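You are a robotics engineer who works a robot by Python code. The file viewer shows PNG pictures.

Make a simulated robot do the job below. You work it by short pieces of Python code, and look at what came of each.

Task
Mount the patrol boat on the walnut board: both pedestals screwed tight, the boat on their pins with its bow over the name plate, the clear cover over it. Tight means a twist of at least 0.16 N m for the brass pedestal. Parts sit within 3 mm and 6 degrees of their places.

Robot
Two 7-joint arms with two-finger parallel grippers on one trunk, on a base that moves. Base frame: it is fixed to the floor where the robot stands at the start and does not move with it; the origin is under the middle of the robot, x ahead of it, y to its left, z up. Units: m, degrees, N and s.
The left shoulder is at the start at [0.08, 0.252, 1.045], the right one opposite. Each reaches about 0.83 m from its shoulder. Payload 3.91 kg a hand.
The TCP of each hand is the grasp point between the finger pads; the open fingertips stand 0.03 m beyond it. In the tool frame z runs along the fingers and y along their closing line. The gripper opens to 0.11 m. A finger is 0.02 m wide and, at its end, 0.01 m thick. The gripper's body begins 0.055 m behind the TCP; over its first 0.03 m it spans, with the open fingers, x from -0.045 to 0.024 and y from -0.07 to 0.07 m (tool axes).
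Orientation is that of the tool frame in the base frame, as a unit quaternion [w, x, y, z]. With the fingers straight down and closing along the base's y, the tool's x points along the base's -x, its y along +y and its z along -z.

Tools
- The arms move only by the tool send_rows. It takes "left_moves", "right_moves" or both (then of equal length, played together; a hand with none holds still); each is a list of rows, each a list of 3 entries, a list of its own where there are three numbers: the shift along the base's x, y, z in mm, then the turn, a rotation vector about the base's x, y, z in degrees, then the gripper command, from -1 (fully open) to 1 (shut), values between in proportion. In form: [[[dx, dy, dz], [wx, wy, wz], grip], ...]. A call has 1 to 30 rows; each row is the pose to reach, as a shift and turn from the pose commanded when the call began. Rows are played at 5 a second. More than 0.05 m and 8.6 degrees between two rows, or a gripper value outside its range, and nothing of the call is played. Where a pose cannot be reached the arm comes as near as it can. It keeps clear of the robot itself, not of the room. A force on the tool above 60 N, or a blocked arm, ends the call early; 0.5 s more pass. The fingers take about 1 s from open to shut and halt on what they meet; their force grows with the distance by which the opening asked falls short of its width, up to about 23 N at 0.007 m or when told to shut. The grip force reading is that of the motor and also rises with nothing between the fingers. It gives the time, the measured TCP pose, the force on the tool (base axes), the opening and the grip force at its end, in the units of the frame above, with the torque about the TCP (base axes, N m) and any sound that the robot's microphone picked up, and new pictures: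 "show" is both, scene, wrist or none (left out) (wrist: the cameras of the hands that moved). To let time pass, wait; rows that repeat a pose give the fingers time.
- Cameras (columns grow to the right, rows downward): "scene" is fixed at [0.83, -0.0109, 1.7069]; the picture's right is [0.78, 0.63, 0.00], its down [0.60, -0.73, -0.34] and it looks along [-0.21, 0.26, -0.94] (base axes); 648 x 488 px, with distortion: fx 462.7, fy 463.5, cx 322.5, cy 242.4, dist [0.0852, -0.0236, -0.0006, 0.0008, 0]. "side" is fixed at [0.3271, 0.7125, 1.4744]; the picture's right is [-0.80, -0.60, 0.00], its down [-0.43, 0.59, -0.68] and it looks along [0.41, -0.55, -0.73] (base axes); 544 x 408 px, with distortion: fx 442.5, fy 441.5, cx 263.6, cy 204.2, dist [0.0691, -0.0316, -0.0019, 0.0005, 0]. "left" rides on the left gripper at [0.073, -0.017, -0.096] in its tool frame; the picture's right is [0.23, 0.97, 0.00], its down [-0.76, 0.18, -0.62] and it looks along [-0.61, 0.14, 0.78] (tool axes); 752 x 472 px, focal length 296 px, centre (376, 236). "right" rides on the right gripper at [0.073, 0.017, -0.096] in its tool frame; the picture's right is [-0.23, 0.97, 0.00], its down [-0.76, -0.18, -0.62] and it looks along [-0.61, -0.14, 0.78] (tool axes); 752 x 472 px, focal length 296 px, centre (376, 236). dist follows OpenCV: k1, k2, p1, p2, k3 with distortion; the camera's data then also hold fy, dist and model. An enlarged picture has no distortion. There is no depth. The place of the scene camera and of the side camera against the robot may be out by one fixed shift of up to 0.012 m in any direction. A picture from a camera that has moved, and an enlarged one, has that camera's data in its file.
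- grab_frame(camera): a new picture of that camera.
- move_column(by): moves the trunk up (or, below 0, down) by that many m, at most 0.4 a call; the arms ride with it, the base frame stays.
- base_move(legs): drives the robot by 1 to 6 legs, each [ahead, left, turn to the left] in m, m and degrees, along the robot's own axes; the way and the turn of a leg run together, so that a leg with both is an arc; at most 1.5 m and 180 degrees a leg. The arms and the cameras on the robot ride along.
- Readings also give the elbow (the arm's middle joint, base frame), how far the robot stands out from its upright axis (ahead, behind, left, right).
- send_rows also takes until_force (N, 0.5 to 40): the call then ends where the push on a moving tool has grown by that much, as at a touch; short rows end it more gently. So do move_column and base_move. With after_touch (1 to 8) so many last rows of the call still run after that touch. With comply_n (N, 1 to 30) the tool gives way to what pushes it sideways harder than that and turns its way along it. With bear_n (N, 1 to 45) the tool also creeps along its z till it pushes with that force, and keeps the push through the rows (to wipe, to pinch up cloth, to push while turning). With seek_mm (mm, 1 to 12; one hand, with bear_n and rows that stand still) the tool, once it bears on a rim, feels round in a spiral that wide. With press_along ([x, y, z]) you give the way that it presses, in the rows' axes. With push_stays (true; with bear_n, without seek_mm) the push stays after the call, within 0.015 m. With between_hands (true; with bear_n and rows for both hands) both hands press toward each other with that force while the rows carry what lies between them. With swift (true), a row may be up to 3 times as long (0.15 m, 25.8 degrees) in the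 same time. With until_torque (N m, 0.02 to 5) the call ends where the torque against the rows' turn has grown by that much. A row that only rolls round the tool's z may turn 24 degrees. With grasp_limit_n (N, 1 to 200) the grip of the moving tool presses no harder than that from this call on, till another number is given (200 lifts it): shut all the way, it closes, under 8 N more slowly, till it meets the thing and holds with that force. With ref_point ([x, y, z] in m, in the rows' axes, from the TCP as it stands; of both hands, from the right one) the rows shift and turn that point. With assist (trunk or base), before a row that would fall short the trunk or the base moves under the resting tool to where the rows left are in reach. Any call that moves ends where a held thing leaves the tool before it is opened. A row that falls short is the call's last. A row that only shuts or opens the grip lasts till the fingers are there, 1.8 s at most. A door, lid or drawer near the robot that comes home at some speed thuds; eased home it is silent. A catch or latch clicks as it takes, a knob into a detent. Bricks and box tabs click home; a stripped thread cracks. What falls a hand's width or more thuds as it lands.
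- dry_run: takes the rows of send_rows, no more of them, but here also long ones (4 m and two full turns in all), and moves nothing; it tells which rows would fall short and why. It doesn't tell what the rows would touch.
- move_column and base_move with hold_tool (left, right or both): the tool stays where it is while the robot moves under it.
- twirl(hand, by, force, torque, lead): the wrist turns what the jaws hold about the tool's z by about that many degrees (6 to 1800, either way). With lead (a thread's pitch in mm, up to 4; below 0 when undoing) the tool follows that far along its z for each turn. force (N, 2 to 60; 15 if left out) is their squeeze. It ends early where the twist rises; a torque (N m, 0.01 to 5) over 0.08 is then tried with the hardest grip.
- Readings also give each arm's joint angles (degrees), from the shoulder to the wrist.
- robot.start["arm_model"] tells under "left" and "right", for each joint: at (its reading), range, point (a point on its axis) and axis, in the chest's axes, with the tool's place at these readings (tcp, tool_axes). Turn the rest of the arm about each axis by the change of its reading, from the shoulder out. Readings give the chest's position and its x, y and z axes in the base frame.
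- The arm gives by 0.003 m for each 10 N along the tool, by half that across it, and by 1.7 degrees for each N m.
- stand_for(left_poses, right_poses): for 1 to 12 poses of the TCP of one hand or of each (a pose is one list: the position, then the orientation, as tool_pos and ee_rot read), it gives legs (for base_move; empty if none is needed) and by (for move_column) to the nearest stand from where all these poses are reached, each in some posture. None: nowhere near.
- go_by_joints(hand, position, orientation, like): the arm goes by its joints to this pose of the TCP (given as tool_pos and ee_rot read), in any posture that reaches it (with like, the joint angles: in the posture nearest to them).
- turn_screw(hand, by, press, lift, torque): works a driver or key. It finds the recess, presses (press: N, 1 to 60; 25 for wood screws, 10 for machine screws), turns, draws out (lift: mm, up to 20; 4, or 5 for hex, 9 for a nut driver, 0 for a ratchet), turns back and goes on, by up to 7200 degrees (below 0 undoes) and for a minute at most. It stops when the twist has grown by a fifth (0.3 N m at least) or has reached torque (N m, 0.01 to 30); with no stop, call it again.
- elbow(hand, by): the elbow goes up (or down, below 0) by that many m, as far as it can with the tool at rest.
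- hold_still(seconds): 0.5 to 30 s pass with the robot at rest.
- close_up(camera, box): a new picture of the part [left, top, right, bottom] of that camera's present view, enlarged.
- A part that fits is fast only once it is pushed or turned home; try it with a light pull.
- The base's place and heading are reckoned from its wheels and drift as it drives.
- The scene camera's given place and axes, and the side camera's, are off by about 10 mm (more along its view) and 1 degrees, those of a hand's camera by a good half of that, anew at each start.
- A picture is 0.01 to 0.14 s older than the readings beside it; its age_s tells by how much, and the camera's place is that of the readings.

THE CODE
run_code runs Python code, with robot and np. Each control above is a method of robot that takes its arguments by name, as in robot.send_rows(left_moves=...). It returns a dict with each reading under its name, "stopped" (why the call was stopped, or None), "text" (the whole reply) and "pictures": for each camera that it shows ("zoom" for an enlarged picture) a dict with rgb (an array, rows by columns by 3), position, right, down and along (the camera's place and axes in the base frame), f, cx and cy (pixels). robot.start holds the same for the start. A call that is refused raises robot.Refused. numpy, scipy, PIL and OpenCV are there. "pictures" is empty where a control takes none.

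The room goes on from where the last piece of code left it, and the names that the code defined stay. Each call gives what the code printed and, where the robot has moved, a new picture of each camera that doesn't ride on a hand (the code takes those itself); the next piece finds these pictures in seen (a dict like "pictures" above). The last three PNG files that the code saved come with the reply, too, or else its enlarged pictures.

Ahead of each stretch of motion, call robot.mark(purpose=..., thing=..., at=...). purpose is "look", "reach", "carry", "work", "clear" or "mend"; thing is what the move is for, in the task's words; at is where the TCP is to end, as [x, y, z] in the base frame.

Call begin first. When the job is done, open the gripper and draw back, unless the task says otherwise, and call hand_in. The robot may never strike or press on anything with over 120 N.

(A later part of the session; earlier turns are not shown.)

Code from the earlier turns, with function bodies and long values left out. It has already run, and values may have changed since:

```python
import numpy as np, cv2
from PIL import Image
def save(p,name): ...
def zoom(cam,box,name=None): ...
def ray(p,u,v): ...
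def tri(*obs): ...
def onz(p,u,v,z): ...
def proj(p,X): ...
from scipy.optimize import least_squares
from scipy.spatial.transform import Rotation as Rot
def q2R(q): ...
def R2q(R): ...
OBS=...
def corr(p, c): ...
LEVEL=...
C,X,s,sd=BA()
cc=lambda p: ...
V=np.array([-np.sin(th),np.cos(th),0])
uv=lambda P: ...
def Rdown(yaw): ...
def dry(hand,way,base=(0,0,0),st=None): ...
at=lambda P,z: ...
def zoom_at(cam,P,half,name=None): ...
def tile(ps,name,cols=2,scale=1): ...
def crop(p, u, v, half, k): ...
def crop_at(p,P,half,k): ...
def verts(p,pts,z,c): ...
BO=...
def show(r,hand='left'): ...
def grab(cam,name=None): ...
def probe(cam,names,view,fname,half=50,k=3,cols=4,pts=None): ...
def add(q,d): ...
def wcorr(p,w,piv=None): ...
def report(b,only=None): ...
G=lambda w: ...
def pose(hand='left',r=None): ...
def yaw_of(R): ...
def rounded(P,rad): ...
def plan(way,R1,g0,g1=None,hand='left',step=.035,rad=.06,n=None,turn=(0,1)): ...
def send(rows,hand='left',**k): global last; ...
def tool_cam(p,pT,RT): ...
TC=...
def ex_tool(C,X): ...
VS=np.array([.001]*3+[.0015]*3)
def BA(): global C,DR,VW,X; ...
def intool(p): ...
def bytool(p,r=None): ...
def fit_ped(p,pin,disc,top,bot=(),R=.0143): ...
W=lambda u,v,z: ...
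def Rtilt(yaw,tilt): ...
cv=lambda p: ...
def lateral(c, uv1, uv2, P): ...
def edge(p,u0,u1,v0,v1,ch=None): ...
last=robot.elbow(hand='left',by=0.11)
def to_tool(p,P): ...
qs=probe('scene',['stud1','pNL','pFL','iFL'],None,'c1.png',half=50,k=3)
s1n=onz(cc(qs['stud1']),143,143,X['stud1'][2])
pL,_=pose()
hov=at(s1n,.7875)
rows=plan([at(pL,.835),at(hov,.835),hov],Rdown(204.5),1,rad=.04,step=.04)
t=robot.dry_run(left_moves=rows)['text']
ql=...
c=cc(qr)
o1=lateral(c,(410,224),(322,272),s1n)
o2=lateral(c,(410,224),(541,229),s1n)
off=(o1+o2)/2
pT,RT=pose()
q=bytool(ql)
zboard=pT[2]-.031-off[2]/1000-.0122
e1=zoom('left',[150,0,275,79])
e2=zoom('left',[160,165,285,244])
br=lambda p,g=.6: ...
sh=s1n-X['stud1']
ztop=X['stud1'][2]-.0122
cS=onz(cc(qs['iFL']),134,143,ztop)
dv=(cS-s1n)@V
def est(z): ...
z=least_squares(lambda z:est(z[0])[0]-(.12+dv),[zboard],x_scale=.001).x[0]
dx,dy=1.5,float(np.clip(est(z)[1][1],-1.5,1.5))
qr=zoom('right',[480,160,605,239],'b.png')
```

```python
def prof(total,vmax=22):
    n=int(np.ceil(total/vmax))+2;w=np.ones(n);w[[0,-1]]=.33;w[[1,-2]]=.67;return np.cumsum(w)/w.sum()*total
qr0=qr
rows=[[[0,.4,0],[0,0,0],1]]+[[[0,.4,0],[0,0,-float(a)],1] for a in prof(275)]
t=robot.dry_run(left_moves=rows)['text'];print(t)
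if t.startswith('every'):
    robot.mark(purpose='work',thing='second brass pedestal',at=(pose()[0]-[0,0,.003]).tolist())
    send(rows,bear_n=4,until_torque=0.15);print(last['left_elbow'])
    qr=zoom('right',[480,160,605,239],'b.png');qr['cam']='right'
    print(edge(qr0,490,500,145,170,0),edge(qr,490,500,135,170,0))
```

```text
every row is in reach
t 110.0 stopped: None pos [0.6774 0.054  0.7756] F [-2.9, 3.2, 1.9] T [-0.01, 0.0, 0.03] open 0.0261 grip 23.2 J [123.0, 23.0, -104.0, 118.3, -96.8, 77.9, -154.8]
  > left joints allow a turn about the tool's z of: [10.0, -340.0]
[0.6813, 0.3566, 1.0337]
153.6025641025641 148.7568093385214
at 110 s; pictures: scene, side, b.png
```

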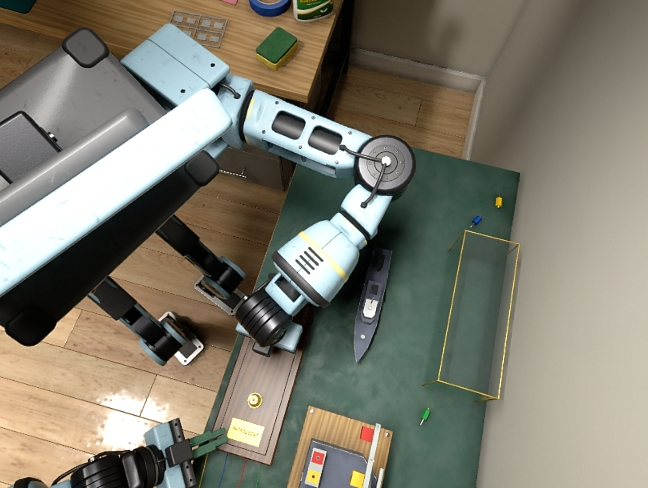

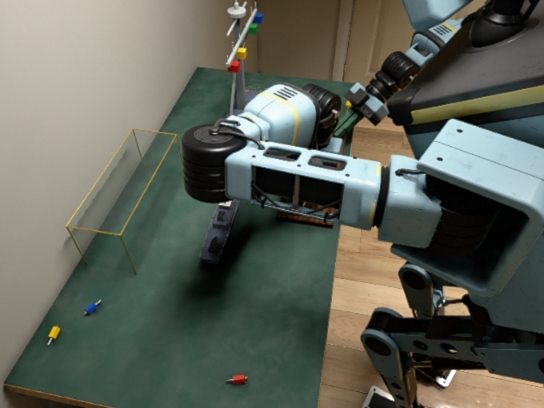

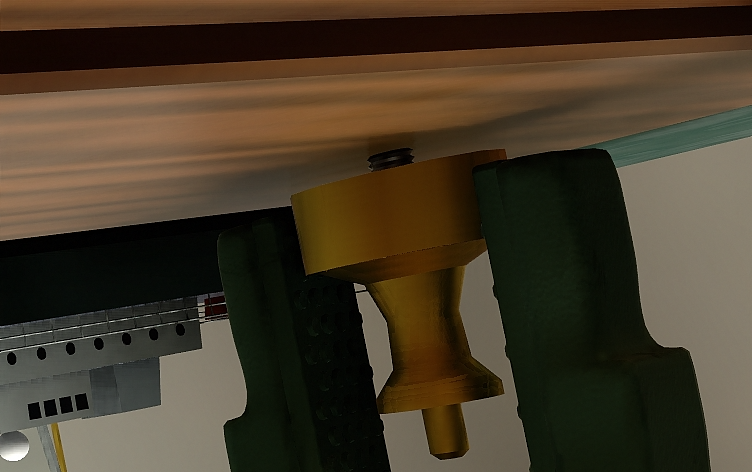

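```python
for k in range(3):
    F=np.array(last['left_ft_force']);d=[float(np.clip(F[0]*.12,-.5,.5)),float(np.clip(F[1]*.12,-.5,.5)),1.0 if k==0 else .2]
    go=G(.040)
    rows=[[[0,0,0],[0,0,0],go]]+[[d,[0,0,float(a)],go] for a in prof(300)]+[[d,[0,0,300.],go],[d,[0,0,300.],1]]
    send(rows)
    if last['stopped']:break
    send([[[0,0,-float(a)/360],[0,0,-float(a)],1] for a in prof(300)],until_torque=0.15)
    qr=zoom('right',[480,160,605,239],'b.png');qr['cam']='right';print(edge(qr,440,448,425,468,2),last['left_elbow'])
    if last['stopped']:break
```

```text
t 114.9 stopped: None pos [0.6788 0.0549 0.7771] F [-0.5, 2.1, 2.7] T [0.05, 0.04, 0.01] open 0.0266 grip 22.6 J [106.1, 24.7, -86.6, 118.6, -105.8, 93.8, 142.6]
  > left joints allow a turn about the tool's z of: [310.0, -40.0]
t 118.5 stopped: None pos [0.6774 0.0551 0.7756] F [-0.2, 0.9, -0.1] T [0.05, -0.01, 0.0] open 0.0265 grip 23.0 J [122.5, 23.1, -103.6, 118.5, -97.4, 78.3, -154.3]
  > left joints allow a turn about the tool's z of: [10.0, -340.0]
452.9703656998739 [0.6799, 0.3533, 1.0301]
t 123.0 stopped: None pos [0.6774 0.0539 0.7746] F [-0.8, 0.3, 0.1] T [0.0, 0.02, 0.03] open 0.0265 grip 23.3 J [106.0, 24.6, -86.6, 118.6, -105.8, 93.8, 142.3]
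  > left joints allow a turn about the tool's z of: [310.0, -40.0]
t 126.6 stopped: None pos [0.6789 0.0534 0.7742] F [1.3, -2.4, -0.2] T [0.04, -0.02, 0.03] open 0.0265 grip 22.6 J [122.6, 23.1, -104.0, 118.5, -97.7, 77.7, -154.5]
  > left joints allow a turn about the tool's z of: [10.0, -340.0]
446.5701330108827 [0.6811, 0.3559, 1.0348]
t 131.5 stopped: None pos [0.6777 0.0532 0.7759] F [-1.4, 0.6, -0.2] T [0.05, 0.03, 0.0] open 0.0263 grip 23.0 J [106.1, 24.4, -86.8, 118.1, -105.6, 93.9, 142.3]
  > left joints allow a turn about the tool's z of: [310.0, -40.0]
t 135.1 stopped: None pos [0.6783 0.0543 0.7745] F [-1.2, 2.9, 0.3] T [0.02, 0.04, 0.04] open 0.0263 grip 22.5 J [123.0, 23.0, -104.3, 118.3, -97.1, 77.4, -154.5]
  > left joints allow a turn about the tool's z of: [10.0, -340.0]
441.5328317373461 [0.6818, 0.3538, 1.0361]
at 135 s; pictures: scene, side, b.png
```

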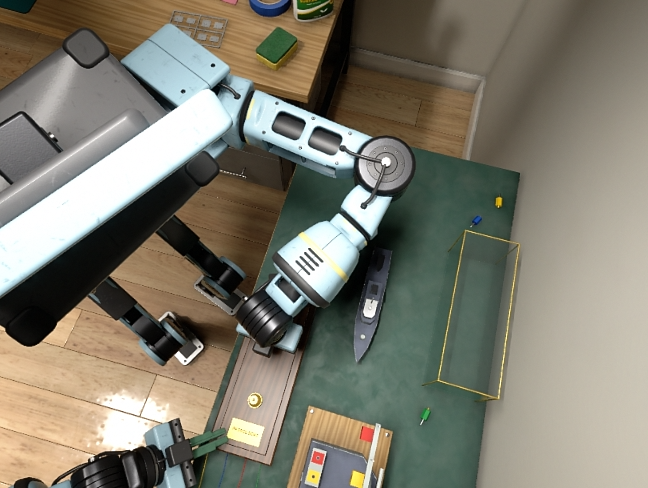

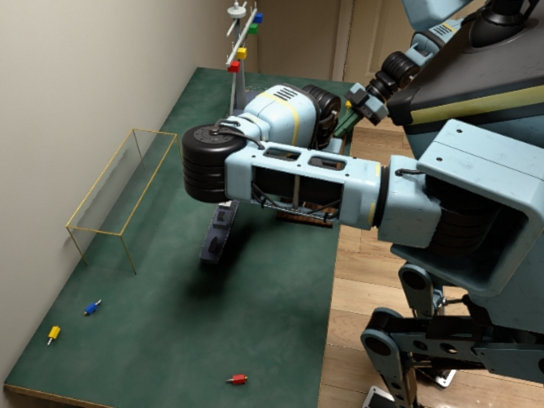

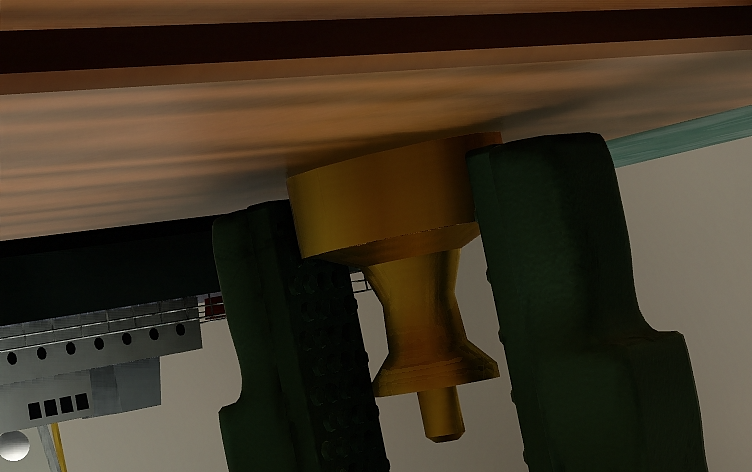

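```python
robot.mark(purpose='work',thing='second brass pedestal',at=(pose()[0]-[0,0,.001]).tolist())
last=robot.twirl(hand='left',by=720,force=15,torque=0.25,lead=1.0);print(last['text'])
qr=zoom('right',[480,160,605,239],'b.png');qr['cam']='right';print(edge(qr,440,448,425,468,2))
zoom('right',[410,160,600,280],'a.png')
```

```text
time: 159.9
left_tool_pos: [0.6784, 0.0533, 0.7747]
left_ee_rot: [0.0, -0.705, 0.709, -0.006]
left_ft_force: [0.5, -0.4, 0.0]
left_mean force: [0.07, 0.25, -0.23]
left_torque: [0.02, 0.05, -0.01]
left_opening: 0.0416
left_gripper_force: 0.2
left_joint angles: [104.0, 24.5, -84.7, 118.7, -107.3, 95.4, 2.2]
left_elbow: [0.6598, 0.3625, 0.9406]
right_tool_pos: [0.7126, -0.1583, 0.7676]
right_ee_rot: [0.368, -0.465, 0.775, 0.22]
right_ft_force: [-1.2, -0.6, 12.7]
right_mean force: [0.1, 0.24, 12.14]
right_still pressing with: 12
right_torque: [0.19, -0.09, 0.02]
right_opening: 0.0041
right_gripper_force: 0.0
right_joint angles: [91.2, 67.3, -86.5, 130.5, -122.7, 27.8, -172.4]
right_elbow: [0.4962, -0.5515, 0.9628]
trunk travel left (down, up): [-0.305, 0.209]
robot x, y, heading: [0.2795, 0.0012, -0.2]
stands out: [0.466, 0.315, 0.423, 0.613]
chest position: [0.347, -0.0003, 1.0546]
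chest axes: [[0.8358, 0.0004, -0.5491], [-0.0006, 1.0, -0.0002], [0.5491, 0.0005, 0.8358]]
fingers rolled: 256.0
strokes: 5
stopped: the twist at the wrist rose to the torque asked for
436.0330073349633
at 160 s; pictures: scene, side, b.png, a.png
```

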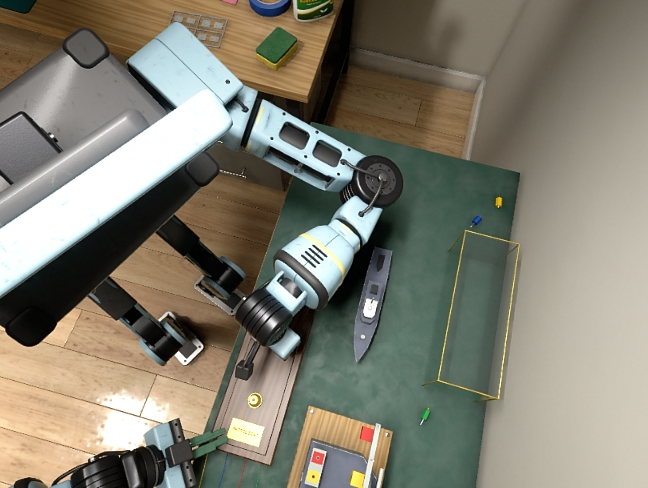

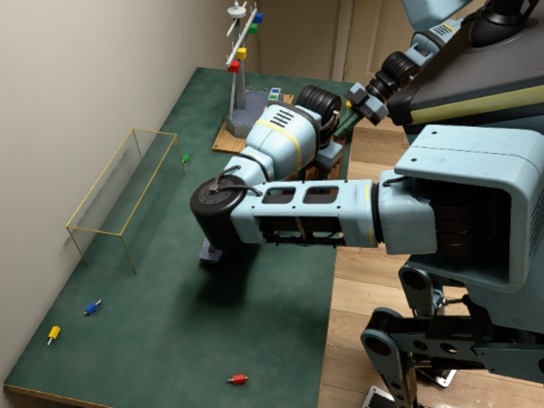

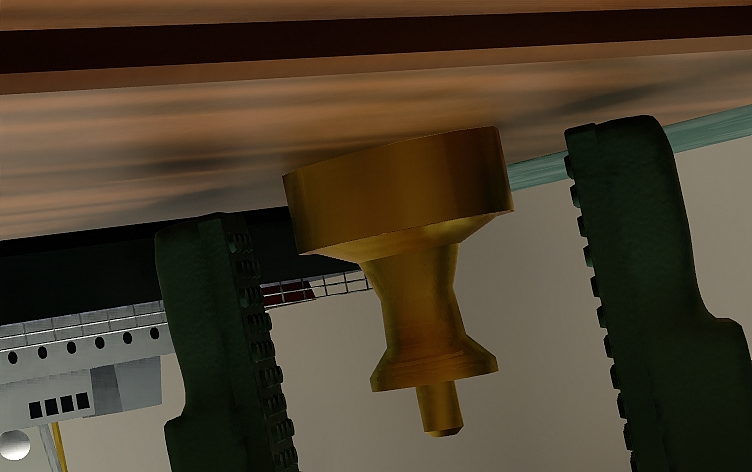

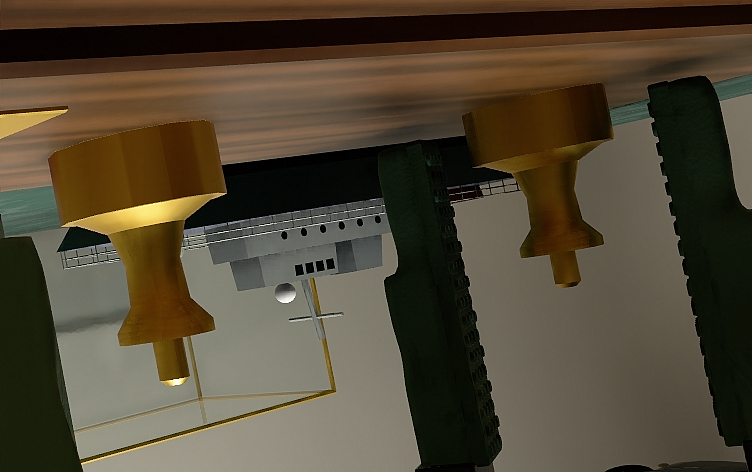

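```python
def cw(p):
    q=cv(p)
    if p.get('view') in('L0','R0'): q=wcorr(q,np.array([DR[0],DR[1],0,0,0,DR[2]]),np.zeros(3))
    return q
XB={n:tri(*[(cw(p),u,v) for p,u,v in o])[0] for n,o in BO.items()}
zt=X['cbNL'][2]
stern=(XB['sternN']+XB['sternF'])/2;ax=XB['bow']-stern;ax[2]=0;Lb_=np.linalg.norm(ax);ax/=Lb_;ay=np.cross([0,0,1],ax);bc=(stern+XB['bow'])/2
byaw=np.degrees(np.arctan2(ax[1],ax[0]))+180;print(Lb_,byaw,bc,zt)
for n in ('mast','turret','fAN','fAF','fFF','fFN','dinN','dinF','bow'): P=X[n];print(n,np.round([(P-bc)@ax*1000,(P-bc)@ay*1000,(P[2]-zt)*1000],1))
gBoat=at(bc-ax*.008,zt+.042)
pL,_=pose()
rows=plan([at(pL,.865),at(gBoat,.865),at(gBoat,.835)],Rdown(byaw),G(.042),G(.075),rad=.03,step=.035)
t=robot.dry_run(left_moves=rows)['text'];print(len(rows),t)
if t.startswith('every'):
    robot.mark(purpose='reach',thing='patrol boat',at=gBoat.tolist())
    send(rows);print(last['left_elbow'])
    qa=probe('left',['mast','fAN','fAF','fFF','fFN','dinN','dinF'],'L6','b.png',half=75,k=2)
    La=grab('left','a.png')
```

```text
0.2528929835005395 114.42276857636338 [0.7824 0.2412 0.7489] 0.719858818577493
mast [ 2.4  0.1 80.3]
turret [74.2 -0.1 38.5]
fAN [-33.5  -6.4  56.9]
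fAF [-33.5   6.4  56.4]
fFF [-17.8   6.6  56.2]
fFN [-17.6  -6.2  56.3]
dinN [-109.4   -7.1   35.1]
dinF [-109.5    7.    35. ]
bow [126.4   0.   28.9]
12 every row is in reach
t 162.8 stopped: None pos [0.7785 0.2499 0.835 ] F [-0.8, -0.6, -0.9] T [-0.04, 0.0, 0.02] open 0.0755 grip 0.1 J [111.8, 51.4, -78.6, 110.1, -95.8, 94.5, -7.7]
  > left joints allow a turn about the tool's z of: [160.0, -180.0]
[0.5923, 0.4928, 1.003]
at 163 s; pictures: scene, side, b.png, a.png
```

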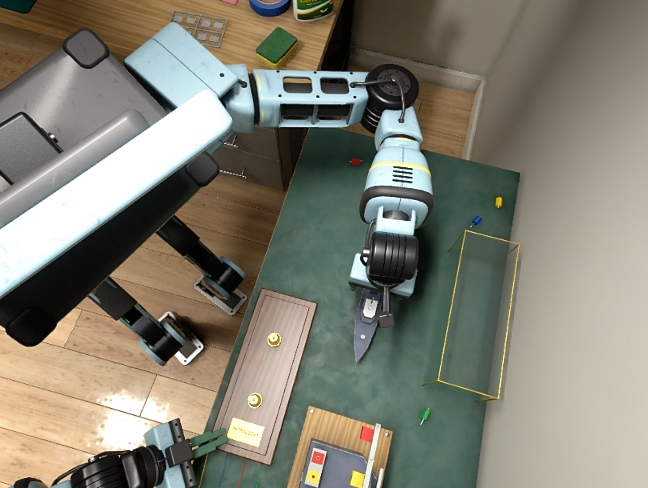

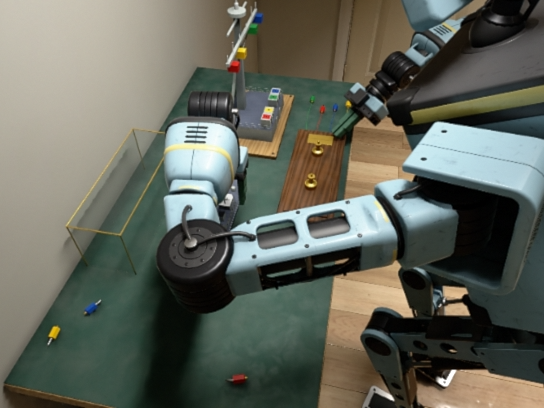

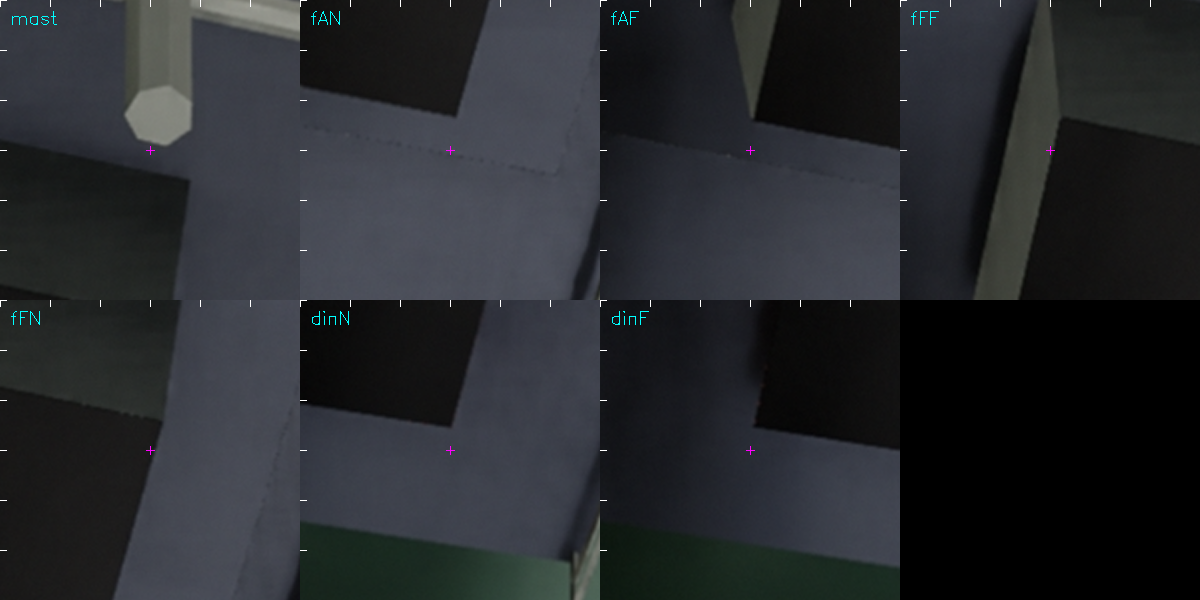

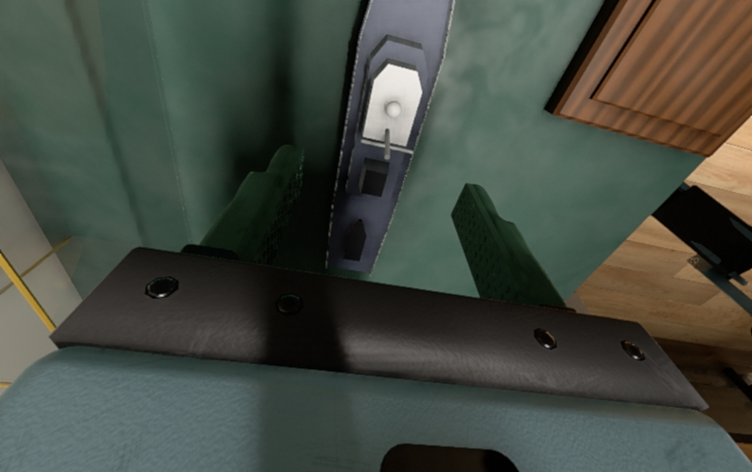

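```python
add(qa,{'mast':(159,115),'fAN':(457,117),'fAF':(753,120),'fFF':(1060,116),'fFN':(163,421),'dinN':(451,427),'dinF':(754,427)})
b=BA();report(b,['mast','fAN','dinN','cbNL'])
XB={n:tri(*[(cw(p),u,v) for p,u,v in o])[0] for n,o in BO.items()}
zt=X['cbNL'][2]
stern=(XB['sternN']+XB['sternF'])/2;ax=XB['bow']-stern;ax[2]=0;ax/=np.linalg.norm(ax);ay=np.cross([0,0,1],ax);bc=at((stern+XB['bow'])/2,zt)
BM={n:np.array([(X[n]-bc)@ax,(X[n]-bc)@ay,X[n][2]-zt]) for n in ('mast','turret','fAN','fAF','fFF','fFN','dinN','dinF','bow')};print({n:np.round(v*1000,1).tolist() for n,v in BM.items()})
tb=to_tool(qa['mast'],bc);ta=to_tool(qa['mast'],bc+ax)-tb;tz=to_tool(qa['mast'],bc-[0,0,1])-tb;print(tb,ta,tz)
X['pin1']=at(s1n,zt+.0619);X['pin2']=at(X['stud2']+[-.001,0,0],zt+.0619)
qs=probe('scene',['pin1','pin2'],None,'c1.png',half=50,k=3,cols=2)
qd=probe('side',['pin1','pin2'],None,'c2.png',half=50,k=3,cols=2)
qb=probe('right',['pin1','pin2'],'R4','c3.png',half=100,k=1.5,cols=2)
tile([np.array(Image.open(f'c{i}.png')) for i in(1,2,3)],'c.png',1)
import os
for i in(1,2,3):os.remove(f'c{i}.png')
```

```text
scene [ 4.1  0.9 -3. ] [ 1.07  0.9  -0.65] sd [2.4 2.  1.9]
side [ 3.9  0.9 -2. ] [-0.14 -0.23  1.  ] sd [2.  2.2 1.9]
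left [-4.1  4.8  1.3] [-0.14  0.12  0.44] sd [0.2 0.6 0.9]
right [ 0.5 -4.9 12.2] [ 0.56 -0.18  0.36] sd [1.  1.4 1.3]
drift [ 0.0035 -0.0009 -0.001 ]
{'L0': [-0.2, 0.1, 0.2, 1.0, 0.2, -0.4], 'L1': [0.3, -0.2, -0.3, -0.6, 0.1, -0.1], 'L2': [-0.0, -1.5, -0.3, -0.5, -0.1, 0.3], 'L4': [-0.4, -0.4, 0.7, -0.1, 0.0, -0.1], 'L5': [0.3, 0.5, -0.3, 0.2, -0.1, -0.0], 'L6': [-0.3, 1.0, 0.5, 0.5, 0.3, 0.4], 'R0': [0.4, -0.1, 0.0, -0.6, -0.5, 0.1], 'R1': [-0.0, 0.4, -0.3, 0.4, 0.3, -0.6], 'R2': [0.1, -0.2, -0.4, -0.5, 0.2, 0.4]}
cbNL [0.8437 0.4558 0.7198] [0.9564 0.0711 0.7198] [0.6 0.8 1.3] [0.7, 0.5, 0.4]
mast [0.7835 0.2389 0.8003] [ 0.8127 -0.1023  0.8003] [0.5 0.5 1.2] [1.5, 1.5, 4.3, 0.5, 0.3]
fAN [0.7628 0.2688 0.7765] [ 0.806  -0.0665  0.7765] [0.5 0.5 1.1] [0.5, 1.3, 0.7, 0.5, 0.5]
dinN [0.7309 0.3377 0.7548] [0.8051 0.0094 0.7548] [0.5 0.6 1.1] [0.4, 0.8, 0.3, 0.5]
{'mast': [2.3, 0.1, 80.5], 'turret': [74.2, -0.1, 38.5], 'fAN': [-33.5, -6.4, 56.7], 'fAF': [-33.5, 6.5, 56.4], 'fFF': [-17.7, 6.5, 56.2], 'fFN': [-17.6, -6.4, 56.4], 'dinN': [-109.4, -7.0, 35.0], 'dinF': [-109.6, 7.0, 34.9], 'bow': [126.5, 0.0, 28.9]}
[ 0.0099 -0.0011  0.1141] [1.     0.0015 0.0033] [-0.0033 -0.0018  1.    ]
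at 163 s; pictures: c.png
```

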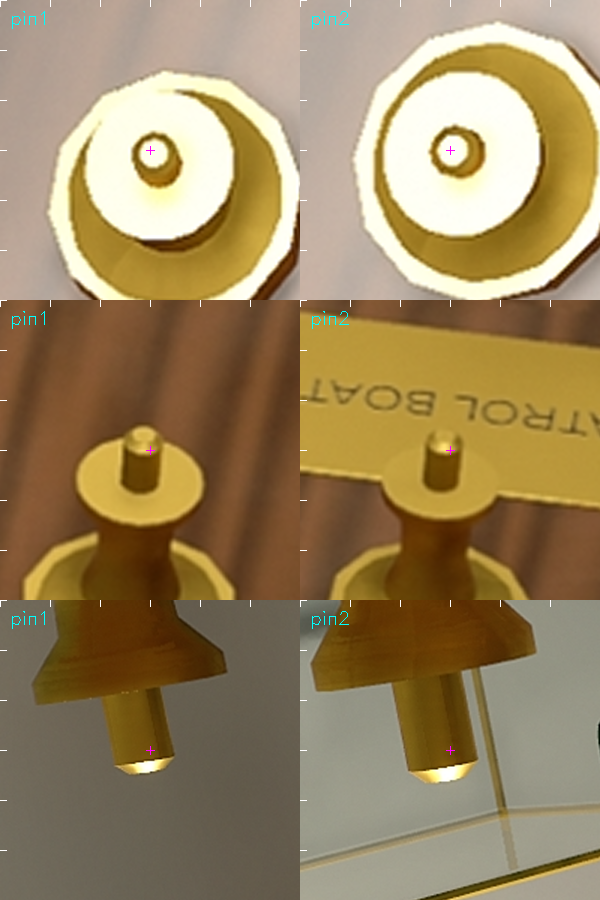

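```python
add(qs,{'pin1':(153,153),'pin2':(453,152)});add(qd,{'pin1':(143,136),'pin2':(444,138)});add(qb,{'pin1':(146,173),'pin2':(444,181)})
for n in('pin1','pin2'): X[n],e=tri(*[(cc(p),u,v) for p,u,v in OBS[n]]);print(n,X[n],uv(X[n]),e)
LEVEL.append(['pin1','pin2'])
pT,RT=pose();d=RT@np.array([2.0,-1.0,72.1])
robot.mark(purpose='reach',thing='patrol boat',at=(pT+d/1000).tolist())
rows=[[(d*f).tolist(),[0,0,0],G(w)] for f,w in((.1,.075),(.32,.073),(.58,.071),(.82,.069),(.96,.066),(1,.062),(1,.056))]+[[d.tolist(),[0,0,0],1]]
send(rows,grasp_limit_n=15)
La=grab('left','a.png');zoom('right',[410,160,600,280],'b.png')
```

```text
pin1 [0.6773 0.0545 0.7838] [ 0.6404 -0.2271  0.7838] [0.2, 0.3, 0.2]
pin2 [ 0.7257 -0.0555  0.7838] [ 0.6396 -0.3473  0.7838] [0.2, 0.2, 0.2]
t 165.6 stopped: None pos [0.7797 0.2483 0.7633] F [-0.3, -0.2, 0.0] T [0.04, 0.0, 0.0] open 0.0452 grip 12.9 J [105.9, 50.2, -83.1, 107.7, -102.6, 87.2, -8.3]
  > left joints allow a turn about the tool's z of: [160.0, -180.0]
at 166 s; pictures: scene, side, a.png, b.png
```

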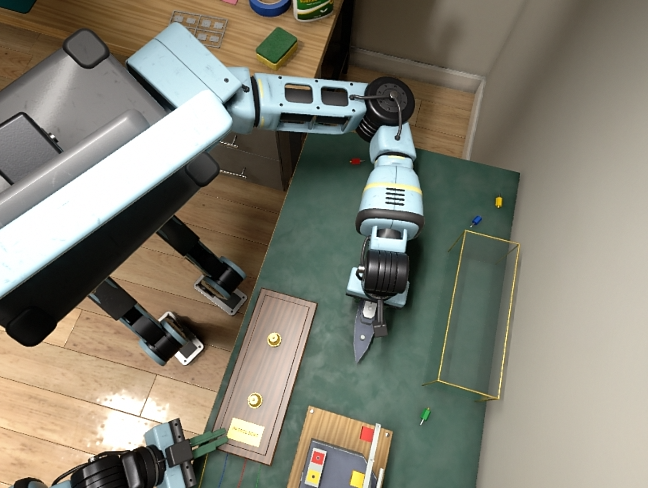

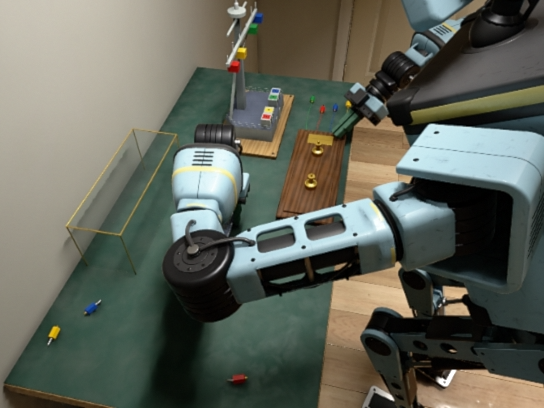

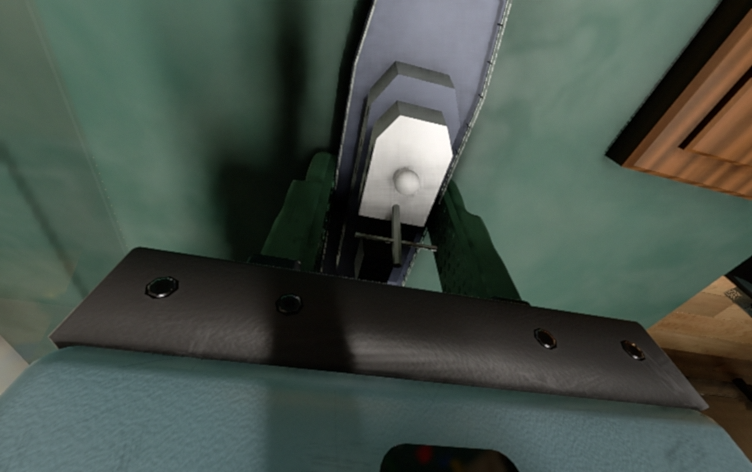

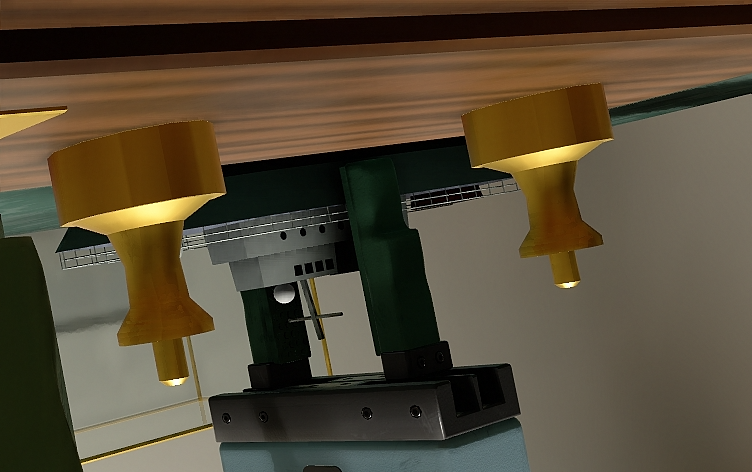

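```python
Lgrip=La
pm=(X['pin1']+X['pin2'])/2;pax=X['pin2']-X['pin1'];pax[2]=0;pax/=np.linalg.norm(pax);pyaw=np.degrees(np.arctan2(pax[1],pax[0]))+180;print(pyaw)
pL,RL=pose();hov=at(pm-pax*.008,pm[2]+.042+.028)
rows=plan([at(pL,.865),hov],[0,0,pyaw-byaw],1,rad=.06,step=.025)
t=robot.dry_run(left_moves=rows)['text'];print(len(rows),t)
if t.startswith('every'):
    robot.mark(purpose='carry',thing='patrol boat',at=at(hov,pm[2]-.008+.042).tolist())
    send(rows);print(last['left_elbow']);show(last,'right')
    La=grab('left','a.png');qr=zoom('right',[400,195,640,345]);qr['cam']='right';qr['view']='R5'
    Image.fromarray(br(qr,.45).astype(np.uint8)).resize((1504,944)).save('b.png')
    zs=zoom('scene',[205,365,305,465],'c.png');zs['cam']='scene'
```

```text
113.7815603445903
17 every row is in reach
t 169.2 stopped: None pos [0.6989 0.006  0.8535] F [-0.2, -0.5, -0.8] T [0.01, -0.01, -0.01] open 0.0452 grip 13.1 J [115.6, 15.4, -82.3, 110.0, -95.1, 97.9, 27.8]
  > left joints allow a turn about the tool's z of: [200.0, -140.0]
[0.6902, 0.3127, 1.0028]
t 169.2 stopped: None pos [ 0.7127 -0.1583  0.7676] F [-0.4, 0.1, 12.8] T [0.18, -0.08, -0.01] open 0.0041 grip 0.1 J [91.2, 67.3, -86.5, 130.4, -122.7, 27.8, -172.4]
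at 169 s; pictures: scene, side, a.png, b.png, c.png
```

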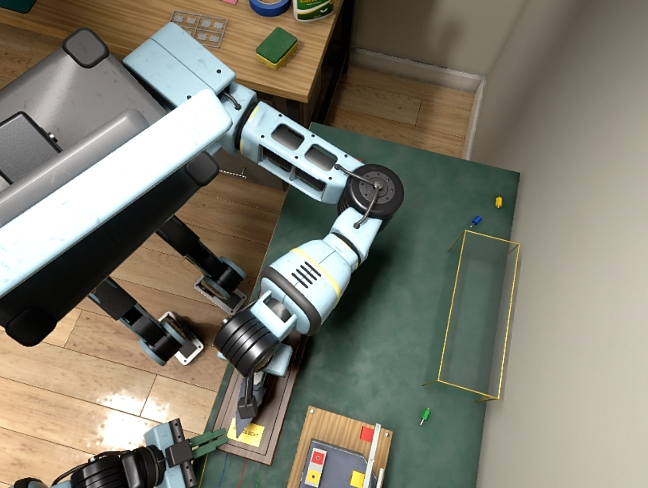

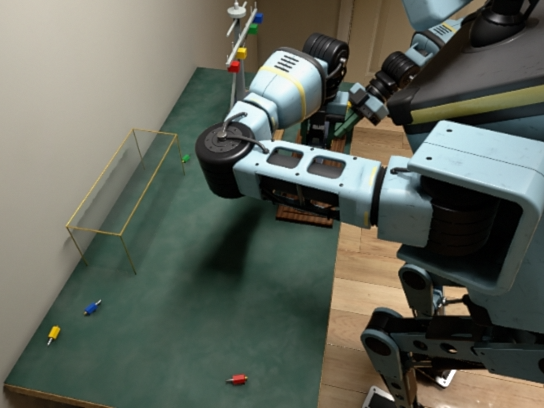

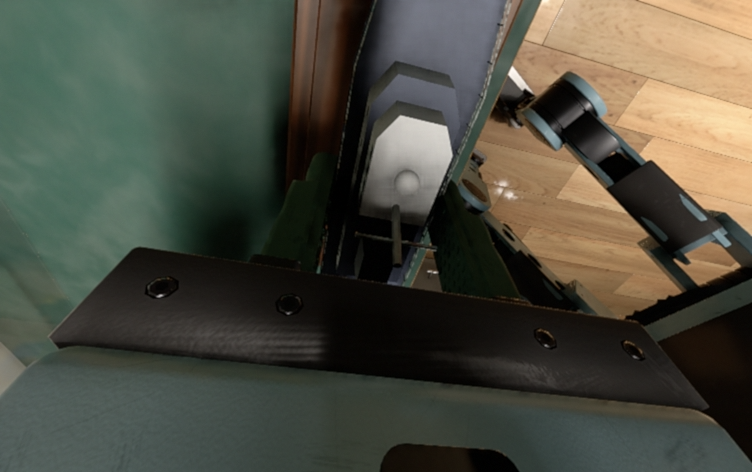

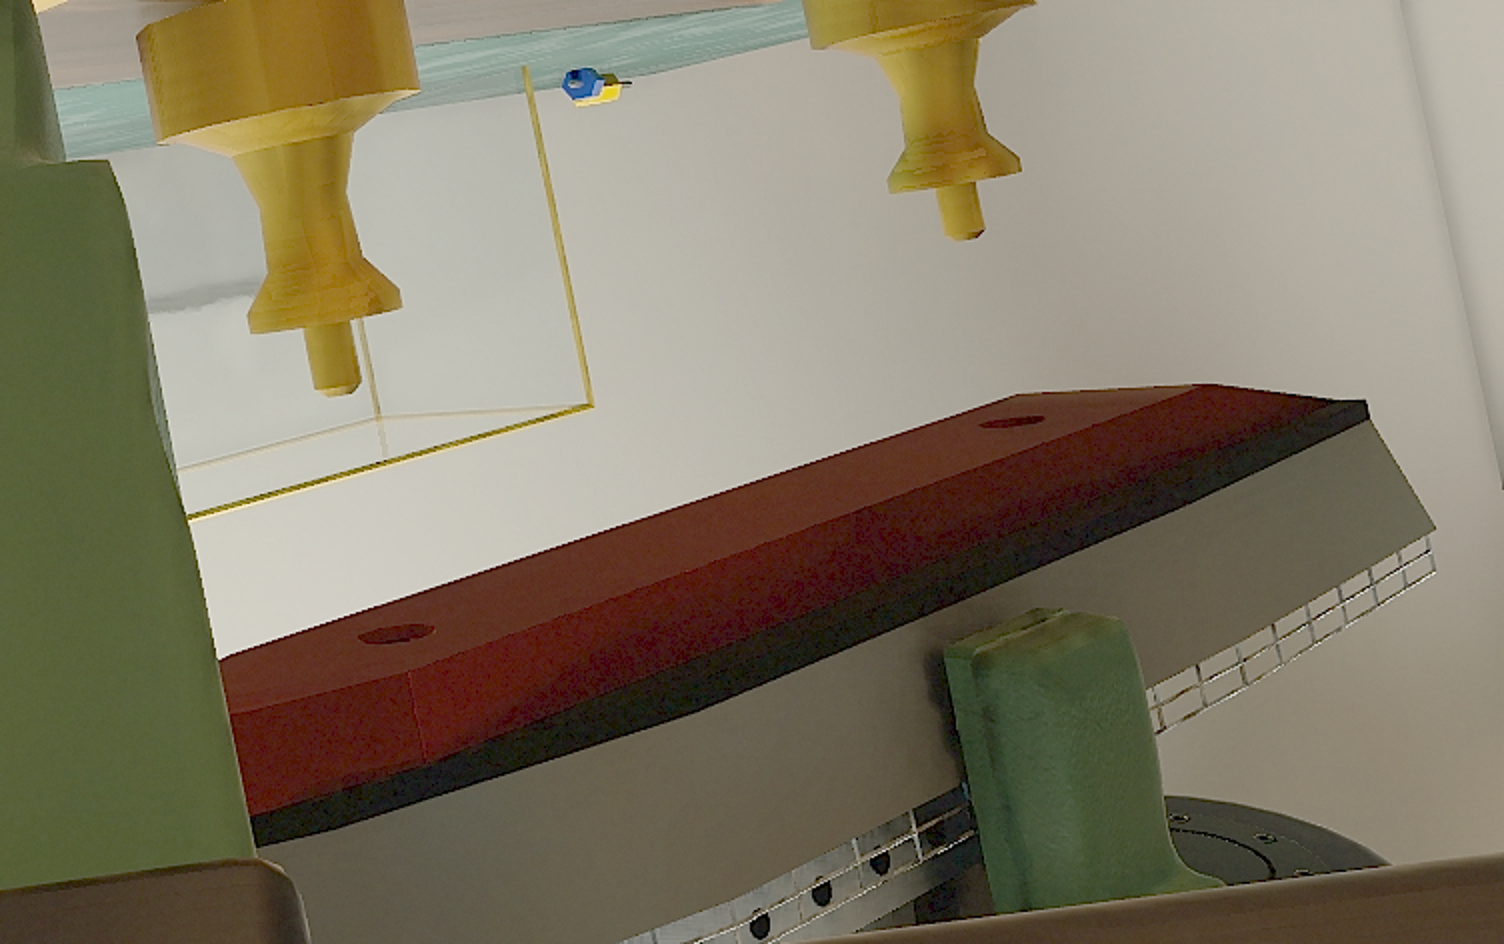

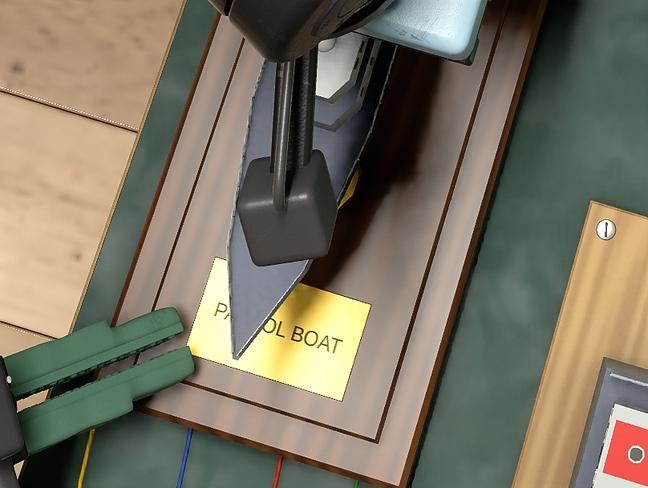

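```python
BM['sternN']=np.array([(XB['sternN']-bc)@ax,(XB['sternN']-bc)@ay,.0289])
def lock(p,pts):
    c=cc(p)
    w=least_squares(lambda w:np.r_[w/VS/1.5,np.concatenate([(proj(wcorr(c,w),X[n])-o)/.7 for n,o in pts.items()])],np.zeros(6),x_scale=.001).x
    return wcorr(c,w)
c=lock(qr,{'pin2':(169,197),'pin1':(482.5,119)})
print('front',lateral(c,(169,197),(198,316.5),X['pin2']),'aft',lateral(c,(482.5,119),(505.5,211),X['pin1']))
def boatP(x,m): return pm+x[:3]+Rot.from_euler('yz',[x[4],np.radians(pyaw-180)+x[3]]).as_matrix()@m
pT,RT=pose()
def res(x):
    return np.r_[(proj(c,boatP(x,[.06+x[5],0,0]))-[198,316.5])/1,(proj(c,boatP(x,[-.06+x[5],0,0]))-[505.5,211])/1,(proj(c,boatP(x,BM['sternN']))-[718,264])/2.5,
      (proj(cc(zs),boatP(x,BM['bow']))-[235,360])/1.5,x[4]/.006,x[5]/.002,(boatP(x,[-.008,0,.042])-pT)/.0015]
s=least_squares(res,[0,0,.028,0,0,0],x_scale=.001);xb=s.x;print(xb*1000,np.degrees(xb[3:5]),np.round(s.fun,1),np.sqrt(np.diag(np.linalg.inv(s.jac.T@s.jac)))*1000)
```

```text
front [-1.0977  0.4507 25.8462] aft [-0.9624  0.0932 26.0097]
[-0.242   0.3128 26.1612  4.3553 -0.3257 -1.2373] [ 0.2495 -0.0187] [-0.2  0.   0.3  0.1 -0.5  0.1 -0.1 -0.  -0.1 -0.6 -0.6  0.7 -1. ] [0.3421 0.4446 0.1954 2.4332 2.4065 0.6055]
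at 169 s; pictures: none, as the robot has not moved
```

```python
e=-(boatP(xb,[xb[5],0,0])-pm)*1000;print(e)
rows=[[[e[0]*f,e[1]*f,-23.5*h],[0,0,-float(np.degrees(xb[3]))*f],1] for f,h in((.3,.15),(.7,.45),(1,.75),(1,.93),(1,1))]
send(rows)
qr=zoom('right',[430,205,580,299]);qr['cam']='right';qr['view']='R5'
Image.fromarray(br(qr,.45).astype(np.uint8)).resize((1504,944)).save('b.png')
zs=zoom('scene',[205,385,305,460],'c.png');zs['cam']='scene'
print(proj({**qr,**{k:c[k] for k in TC}},np.array([X['pin2'],X['pin1']]))*2)
```

```text
[  0.7459  -1.4428 -26.1608]
t 170.5 stopped: None pos [0.6994 0.0049 0.8283] F [0.4, -0.3, -0.3] T [-0.03, 0.01, 0.01] open 0.0452 grip 13.7 J [113.6, 15.4, -84.2, 109.5, -97.9, 96.2, 26.8]
  > left joints allow a turn about the tool's z of: [200.0, -150.0]
[[ 240.3084  526.9968]
 [1242.8967  278.7811]]
at 171 s; pictures: scene, side, b.png, c.png
```

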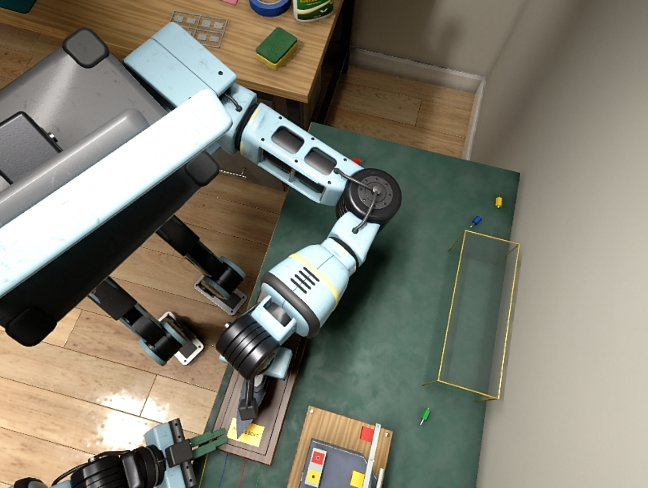

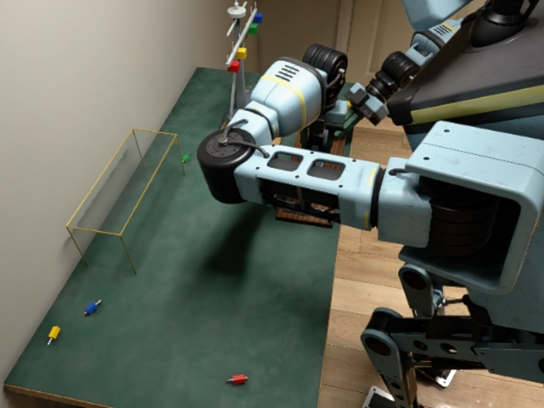

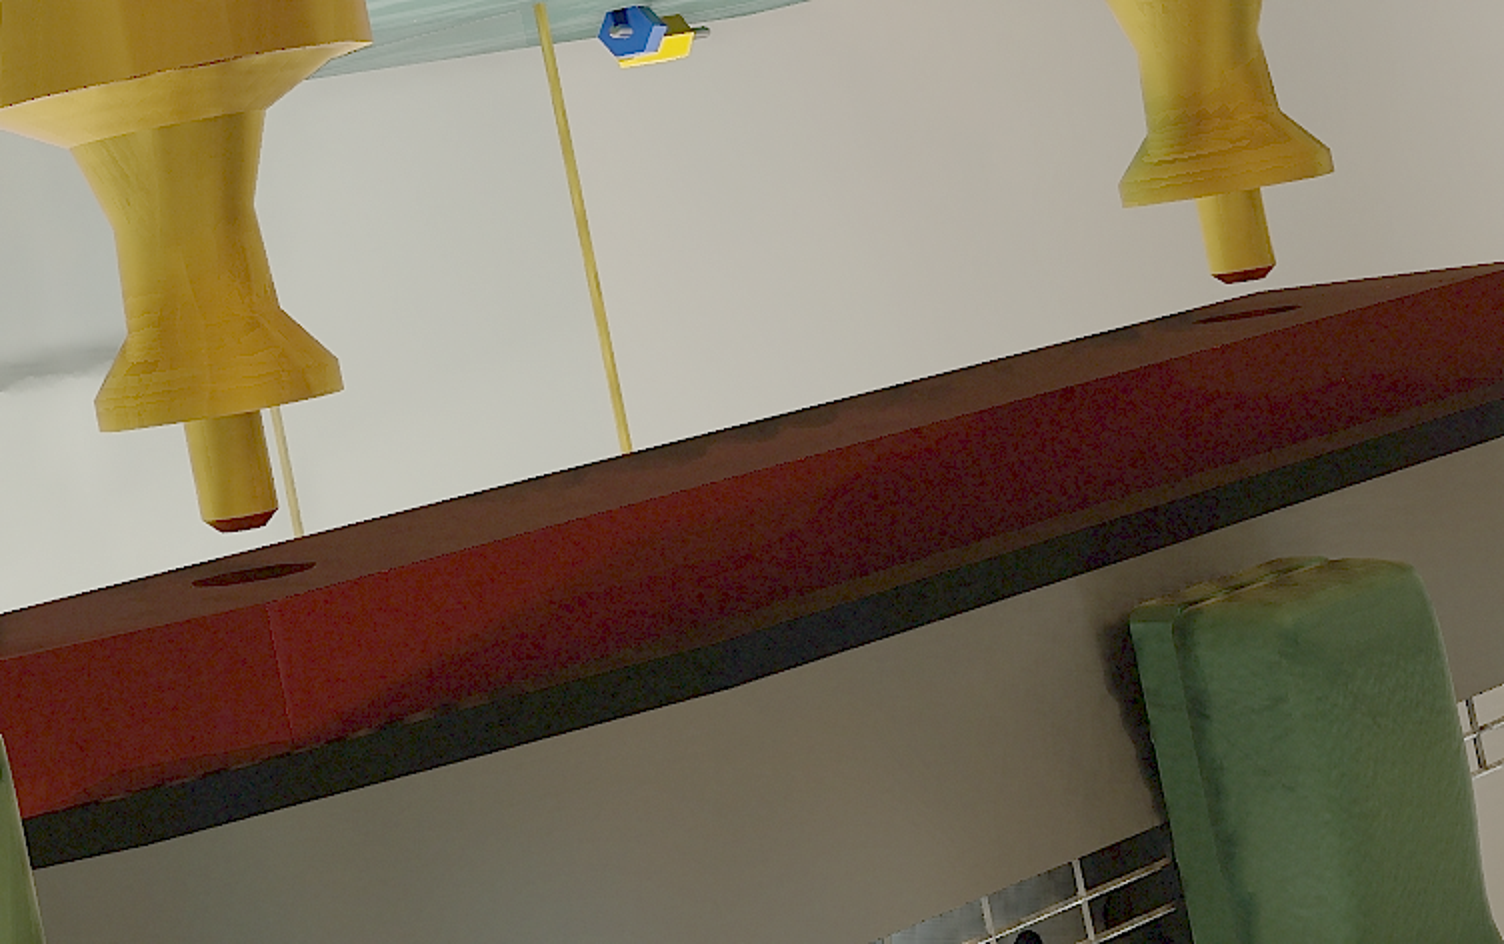

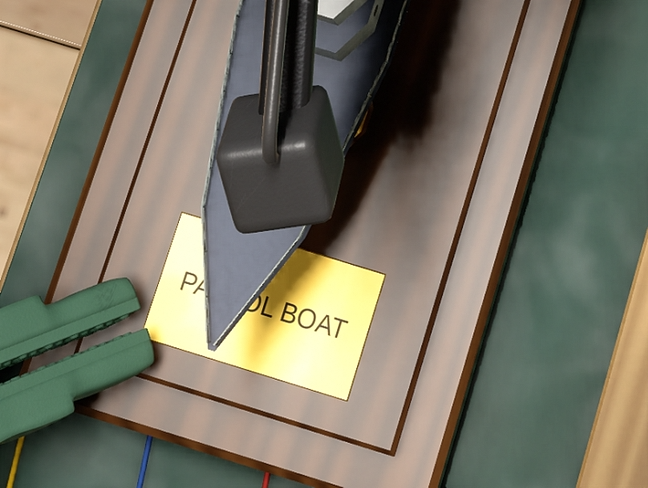

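```python
send([[[0,0,-k],[0,0,.3],1] for k in (1,2.5,4,6,8,9.5,10.5,11.5,12.5,13.5,14.5)],until_force=6)
qr=zoom('right',[430,205,580,299]);qr['cam']='right'
Image.fromarray(br(qr,.45).astype(np.uint8)).resize((1504,944)).save('b.png')
```

```text
t 173.3 stopped: stopped in row 11 (left hand): the force on the tool changed by as much as was asked; the commanded pose now lies on the row's line, as far along as the tool got pos [0.6997 0.0045 0.819 ] F [0.8, -0.9, 1.0] T [0.0, -0.05, 0.11] open 0.0452 grip 13.1 J [112.6, 15.5, -85.1, 109.5, -99.2, 95.4, 26.8]
  > left joints allow a turn about the tool's z of: [200.0, -150.0]
  > stopped in row 11 (left hand): the force on the tool changed by as much as was asked; the commanded pose now lies on the row's line, as far along as the tool got
at 173 s; pictures: scene, side, b.png
```

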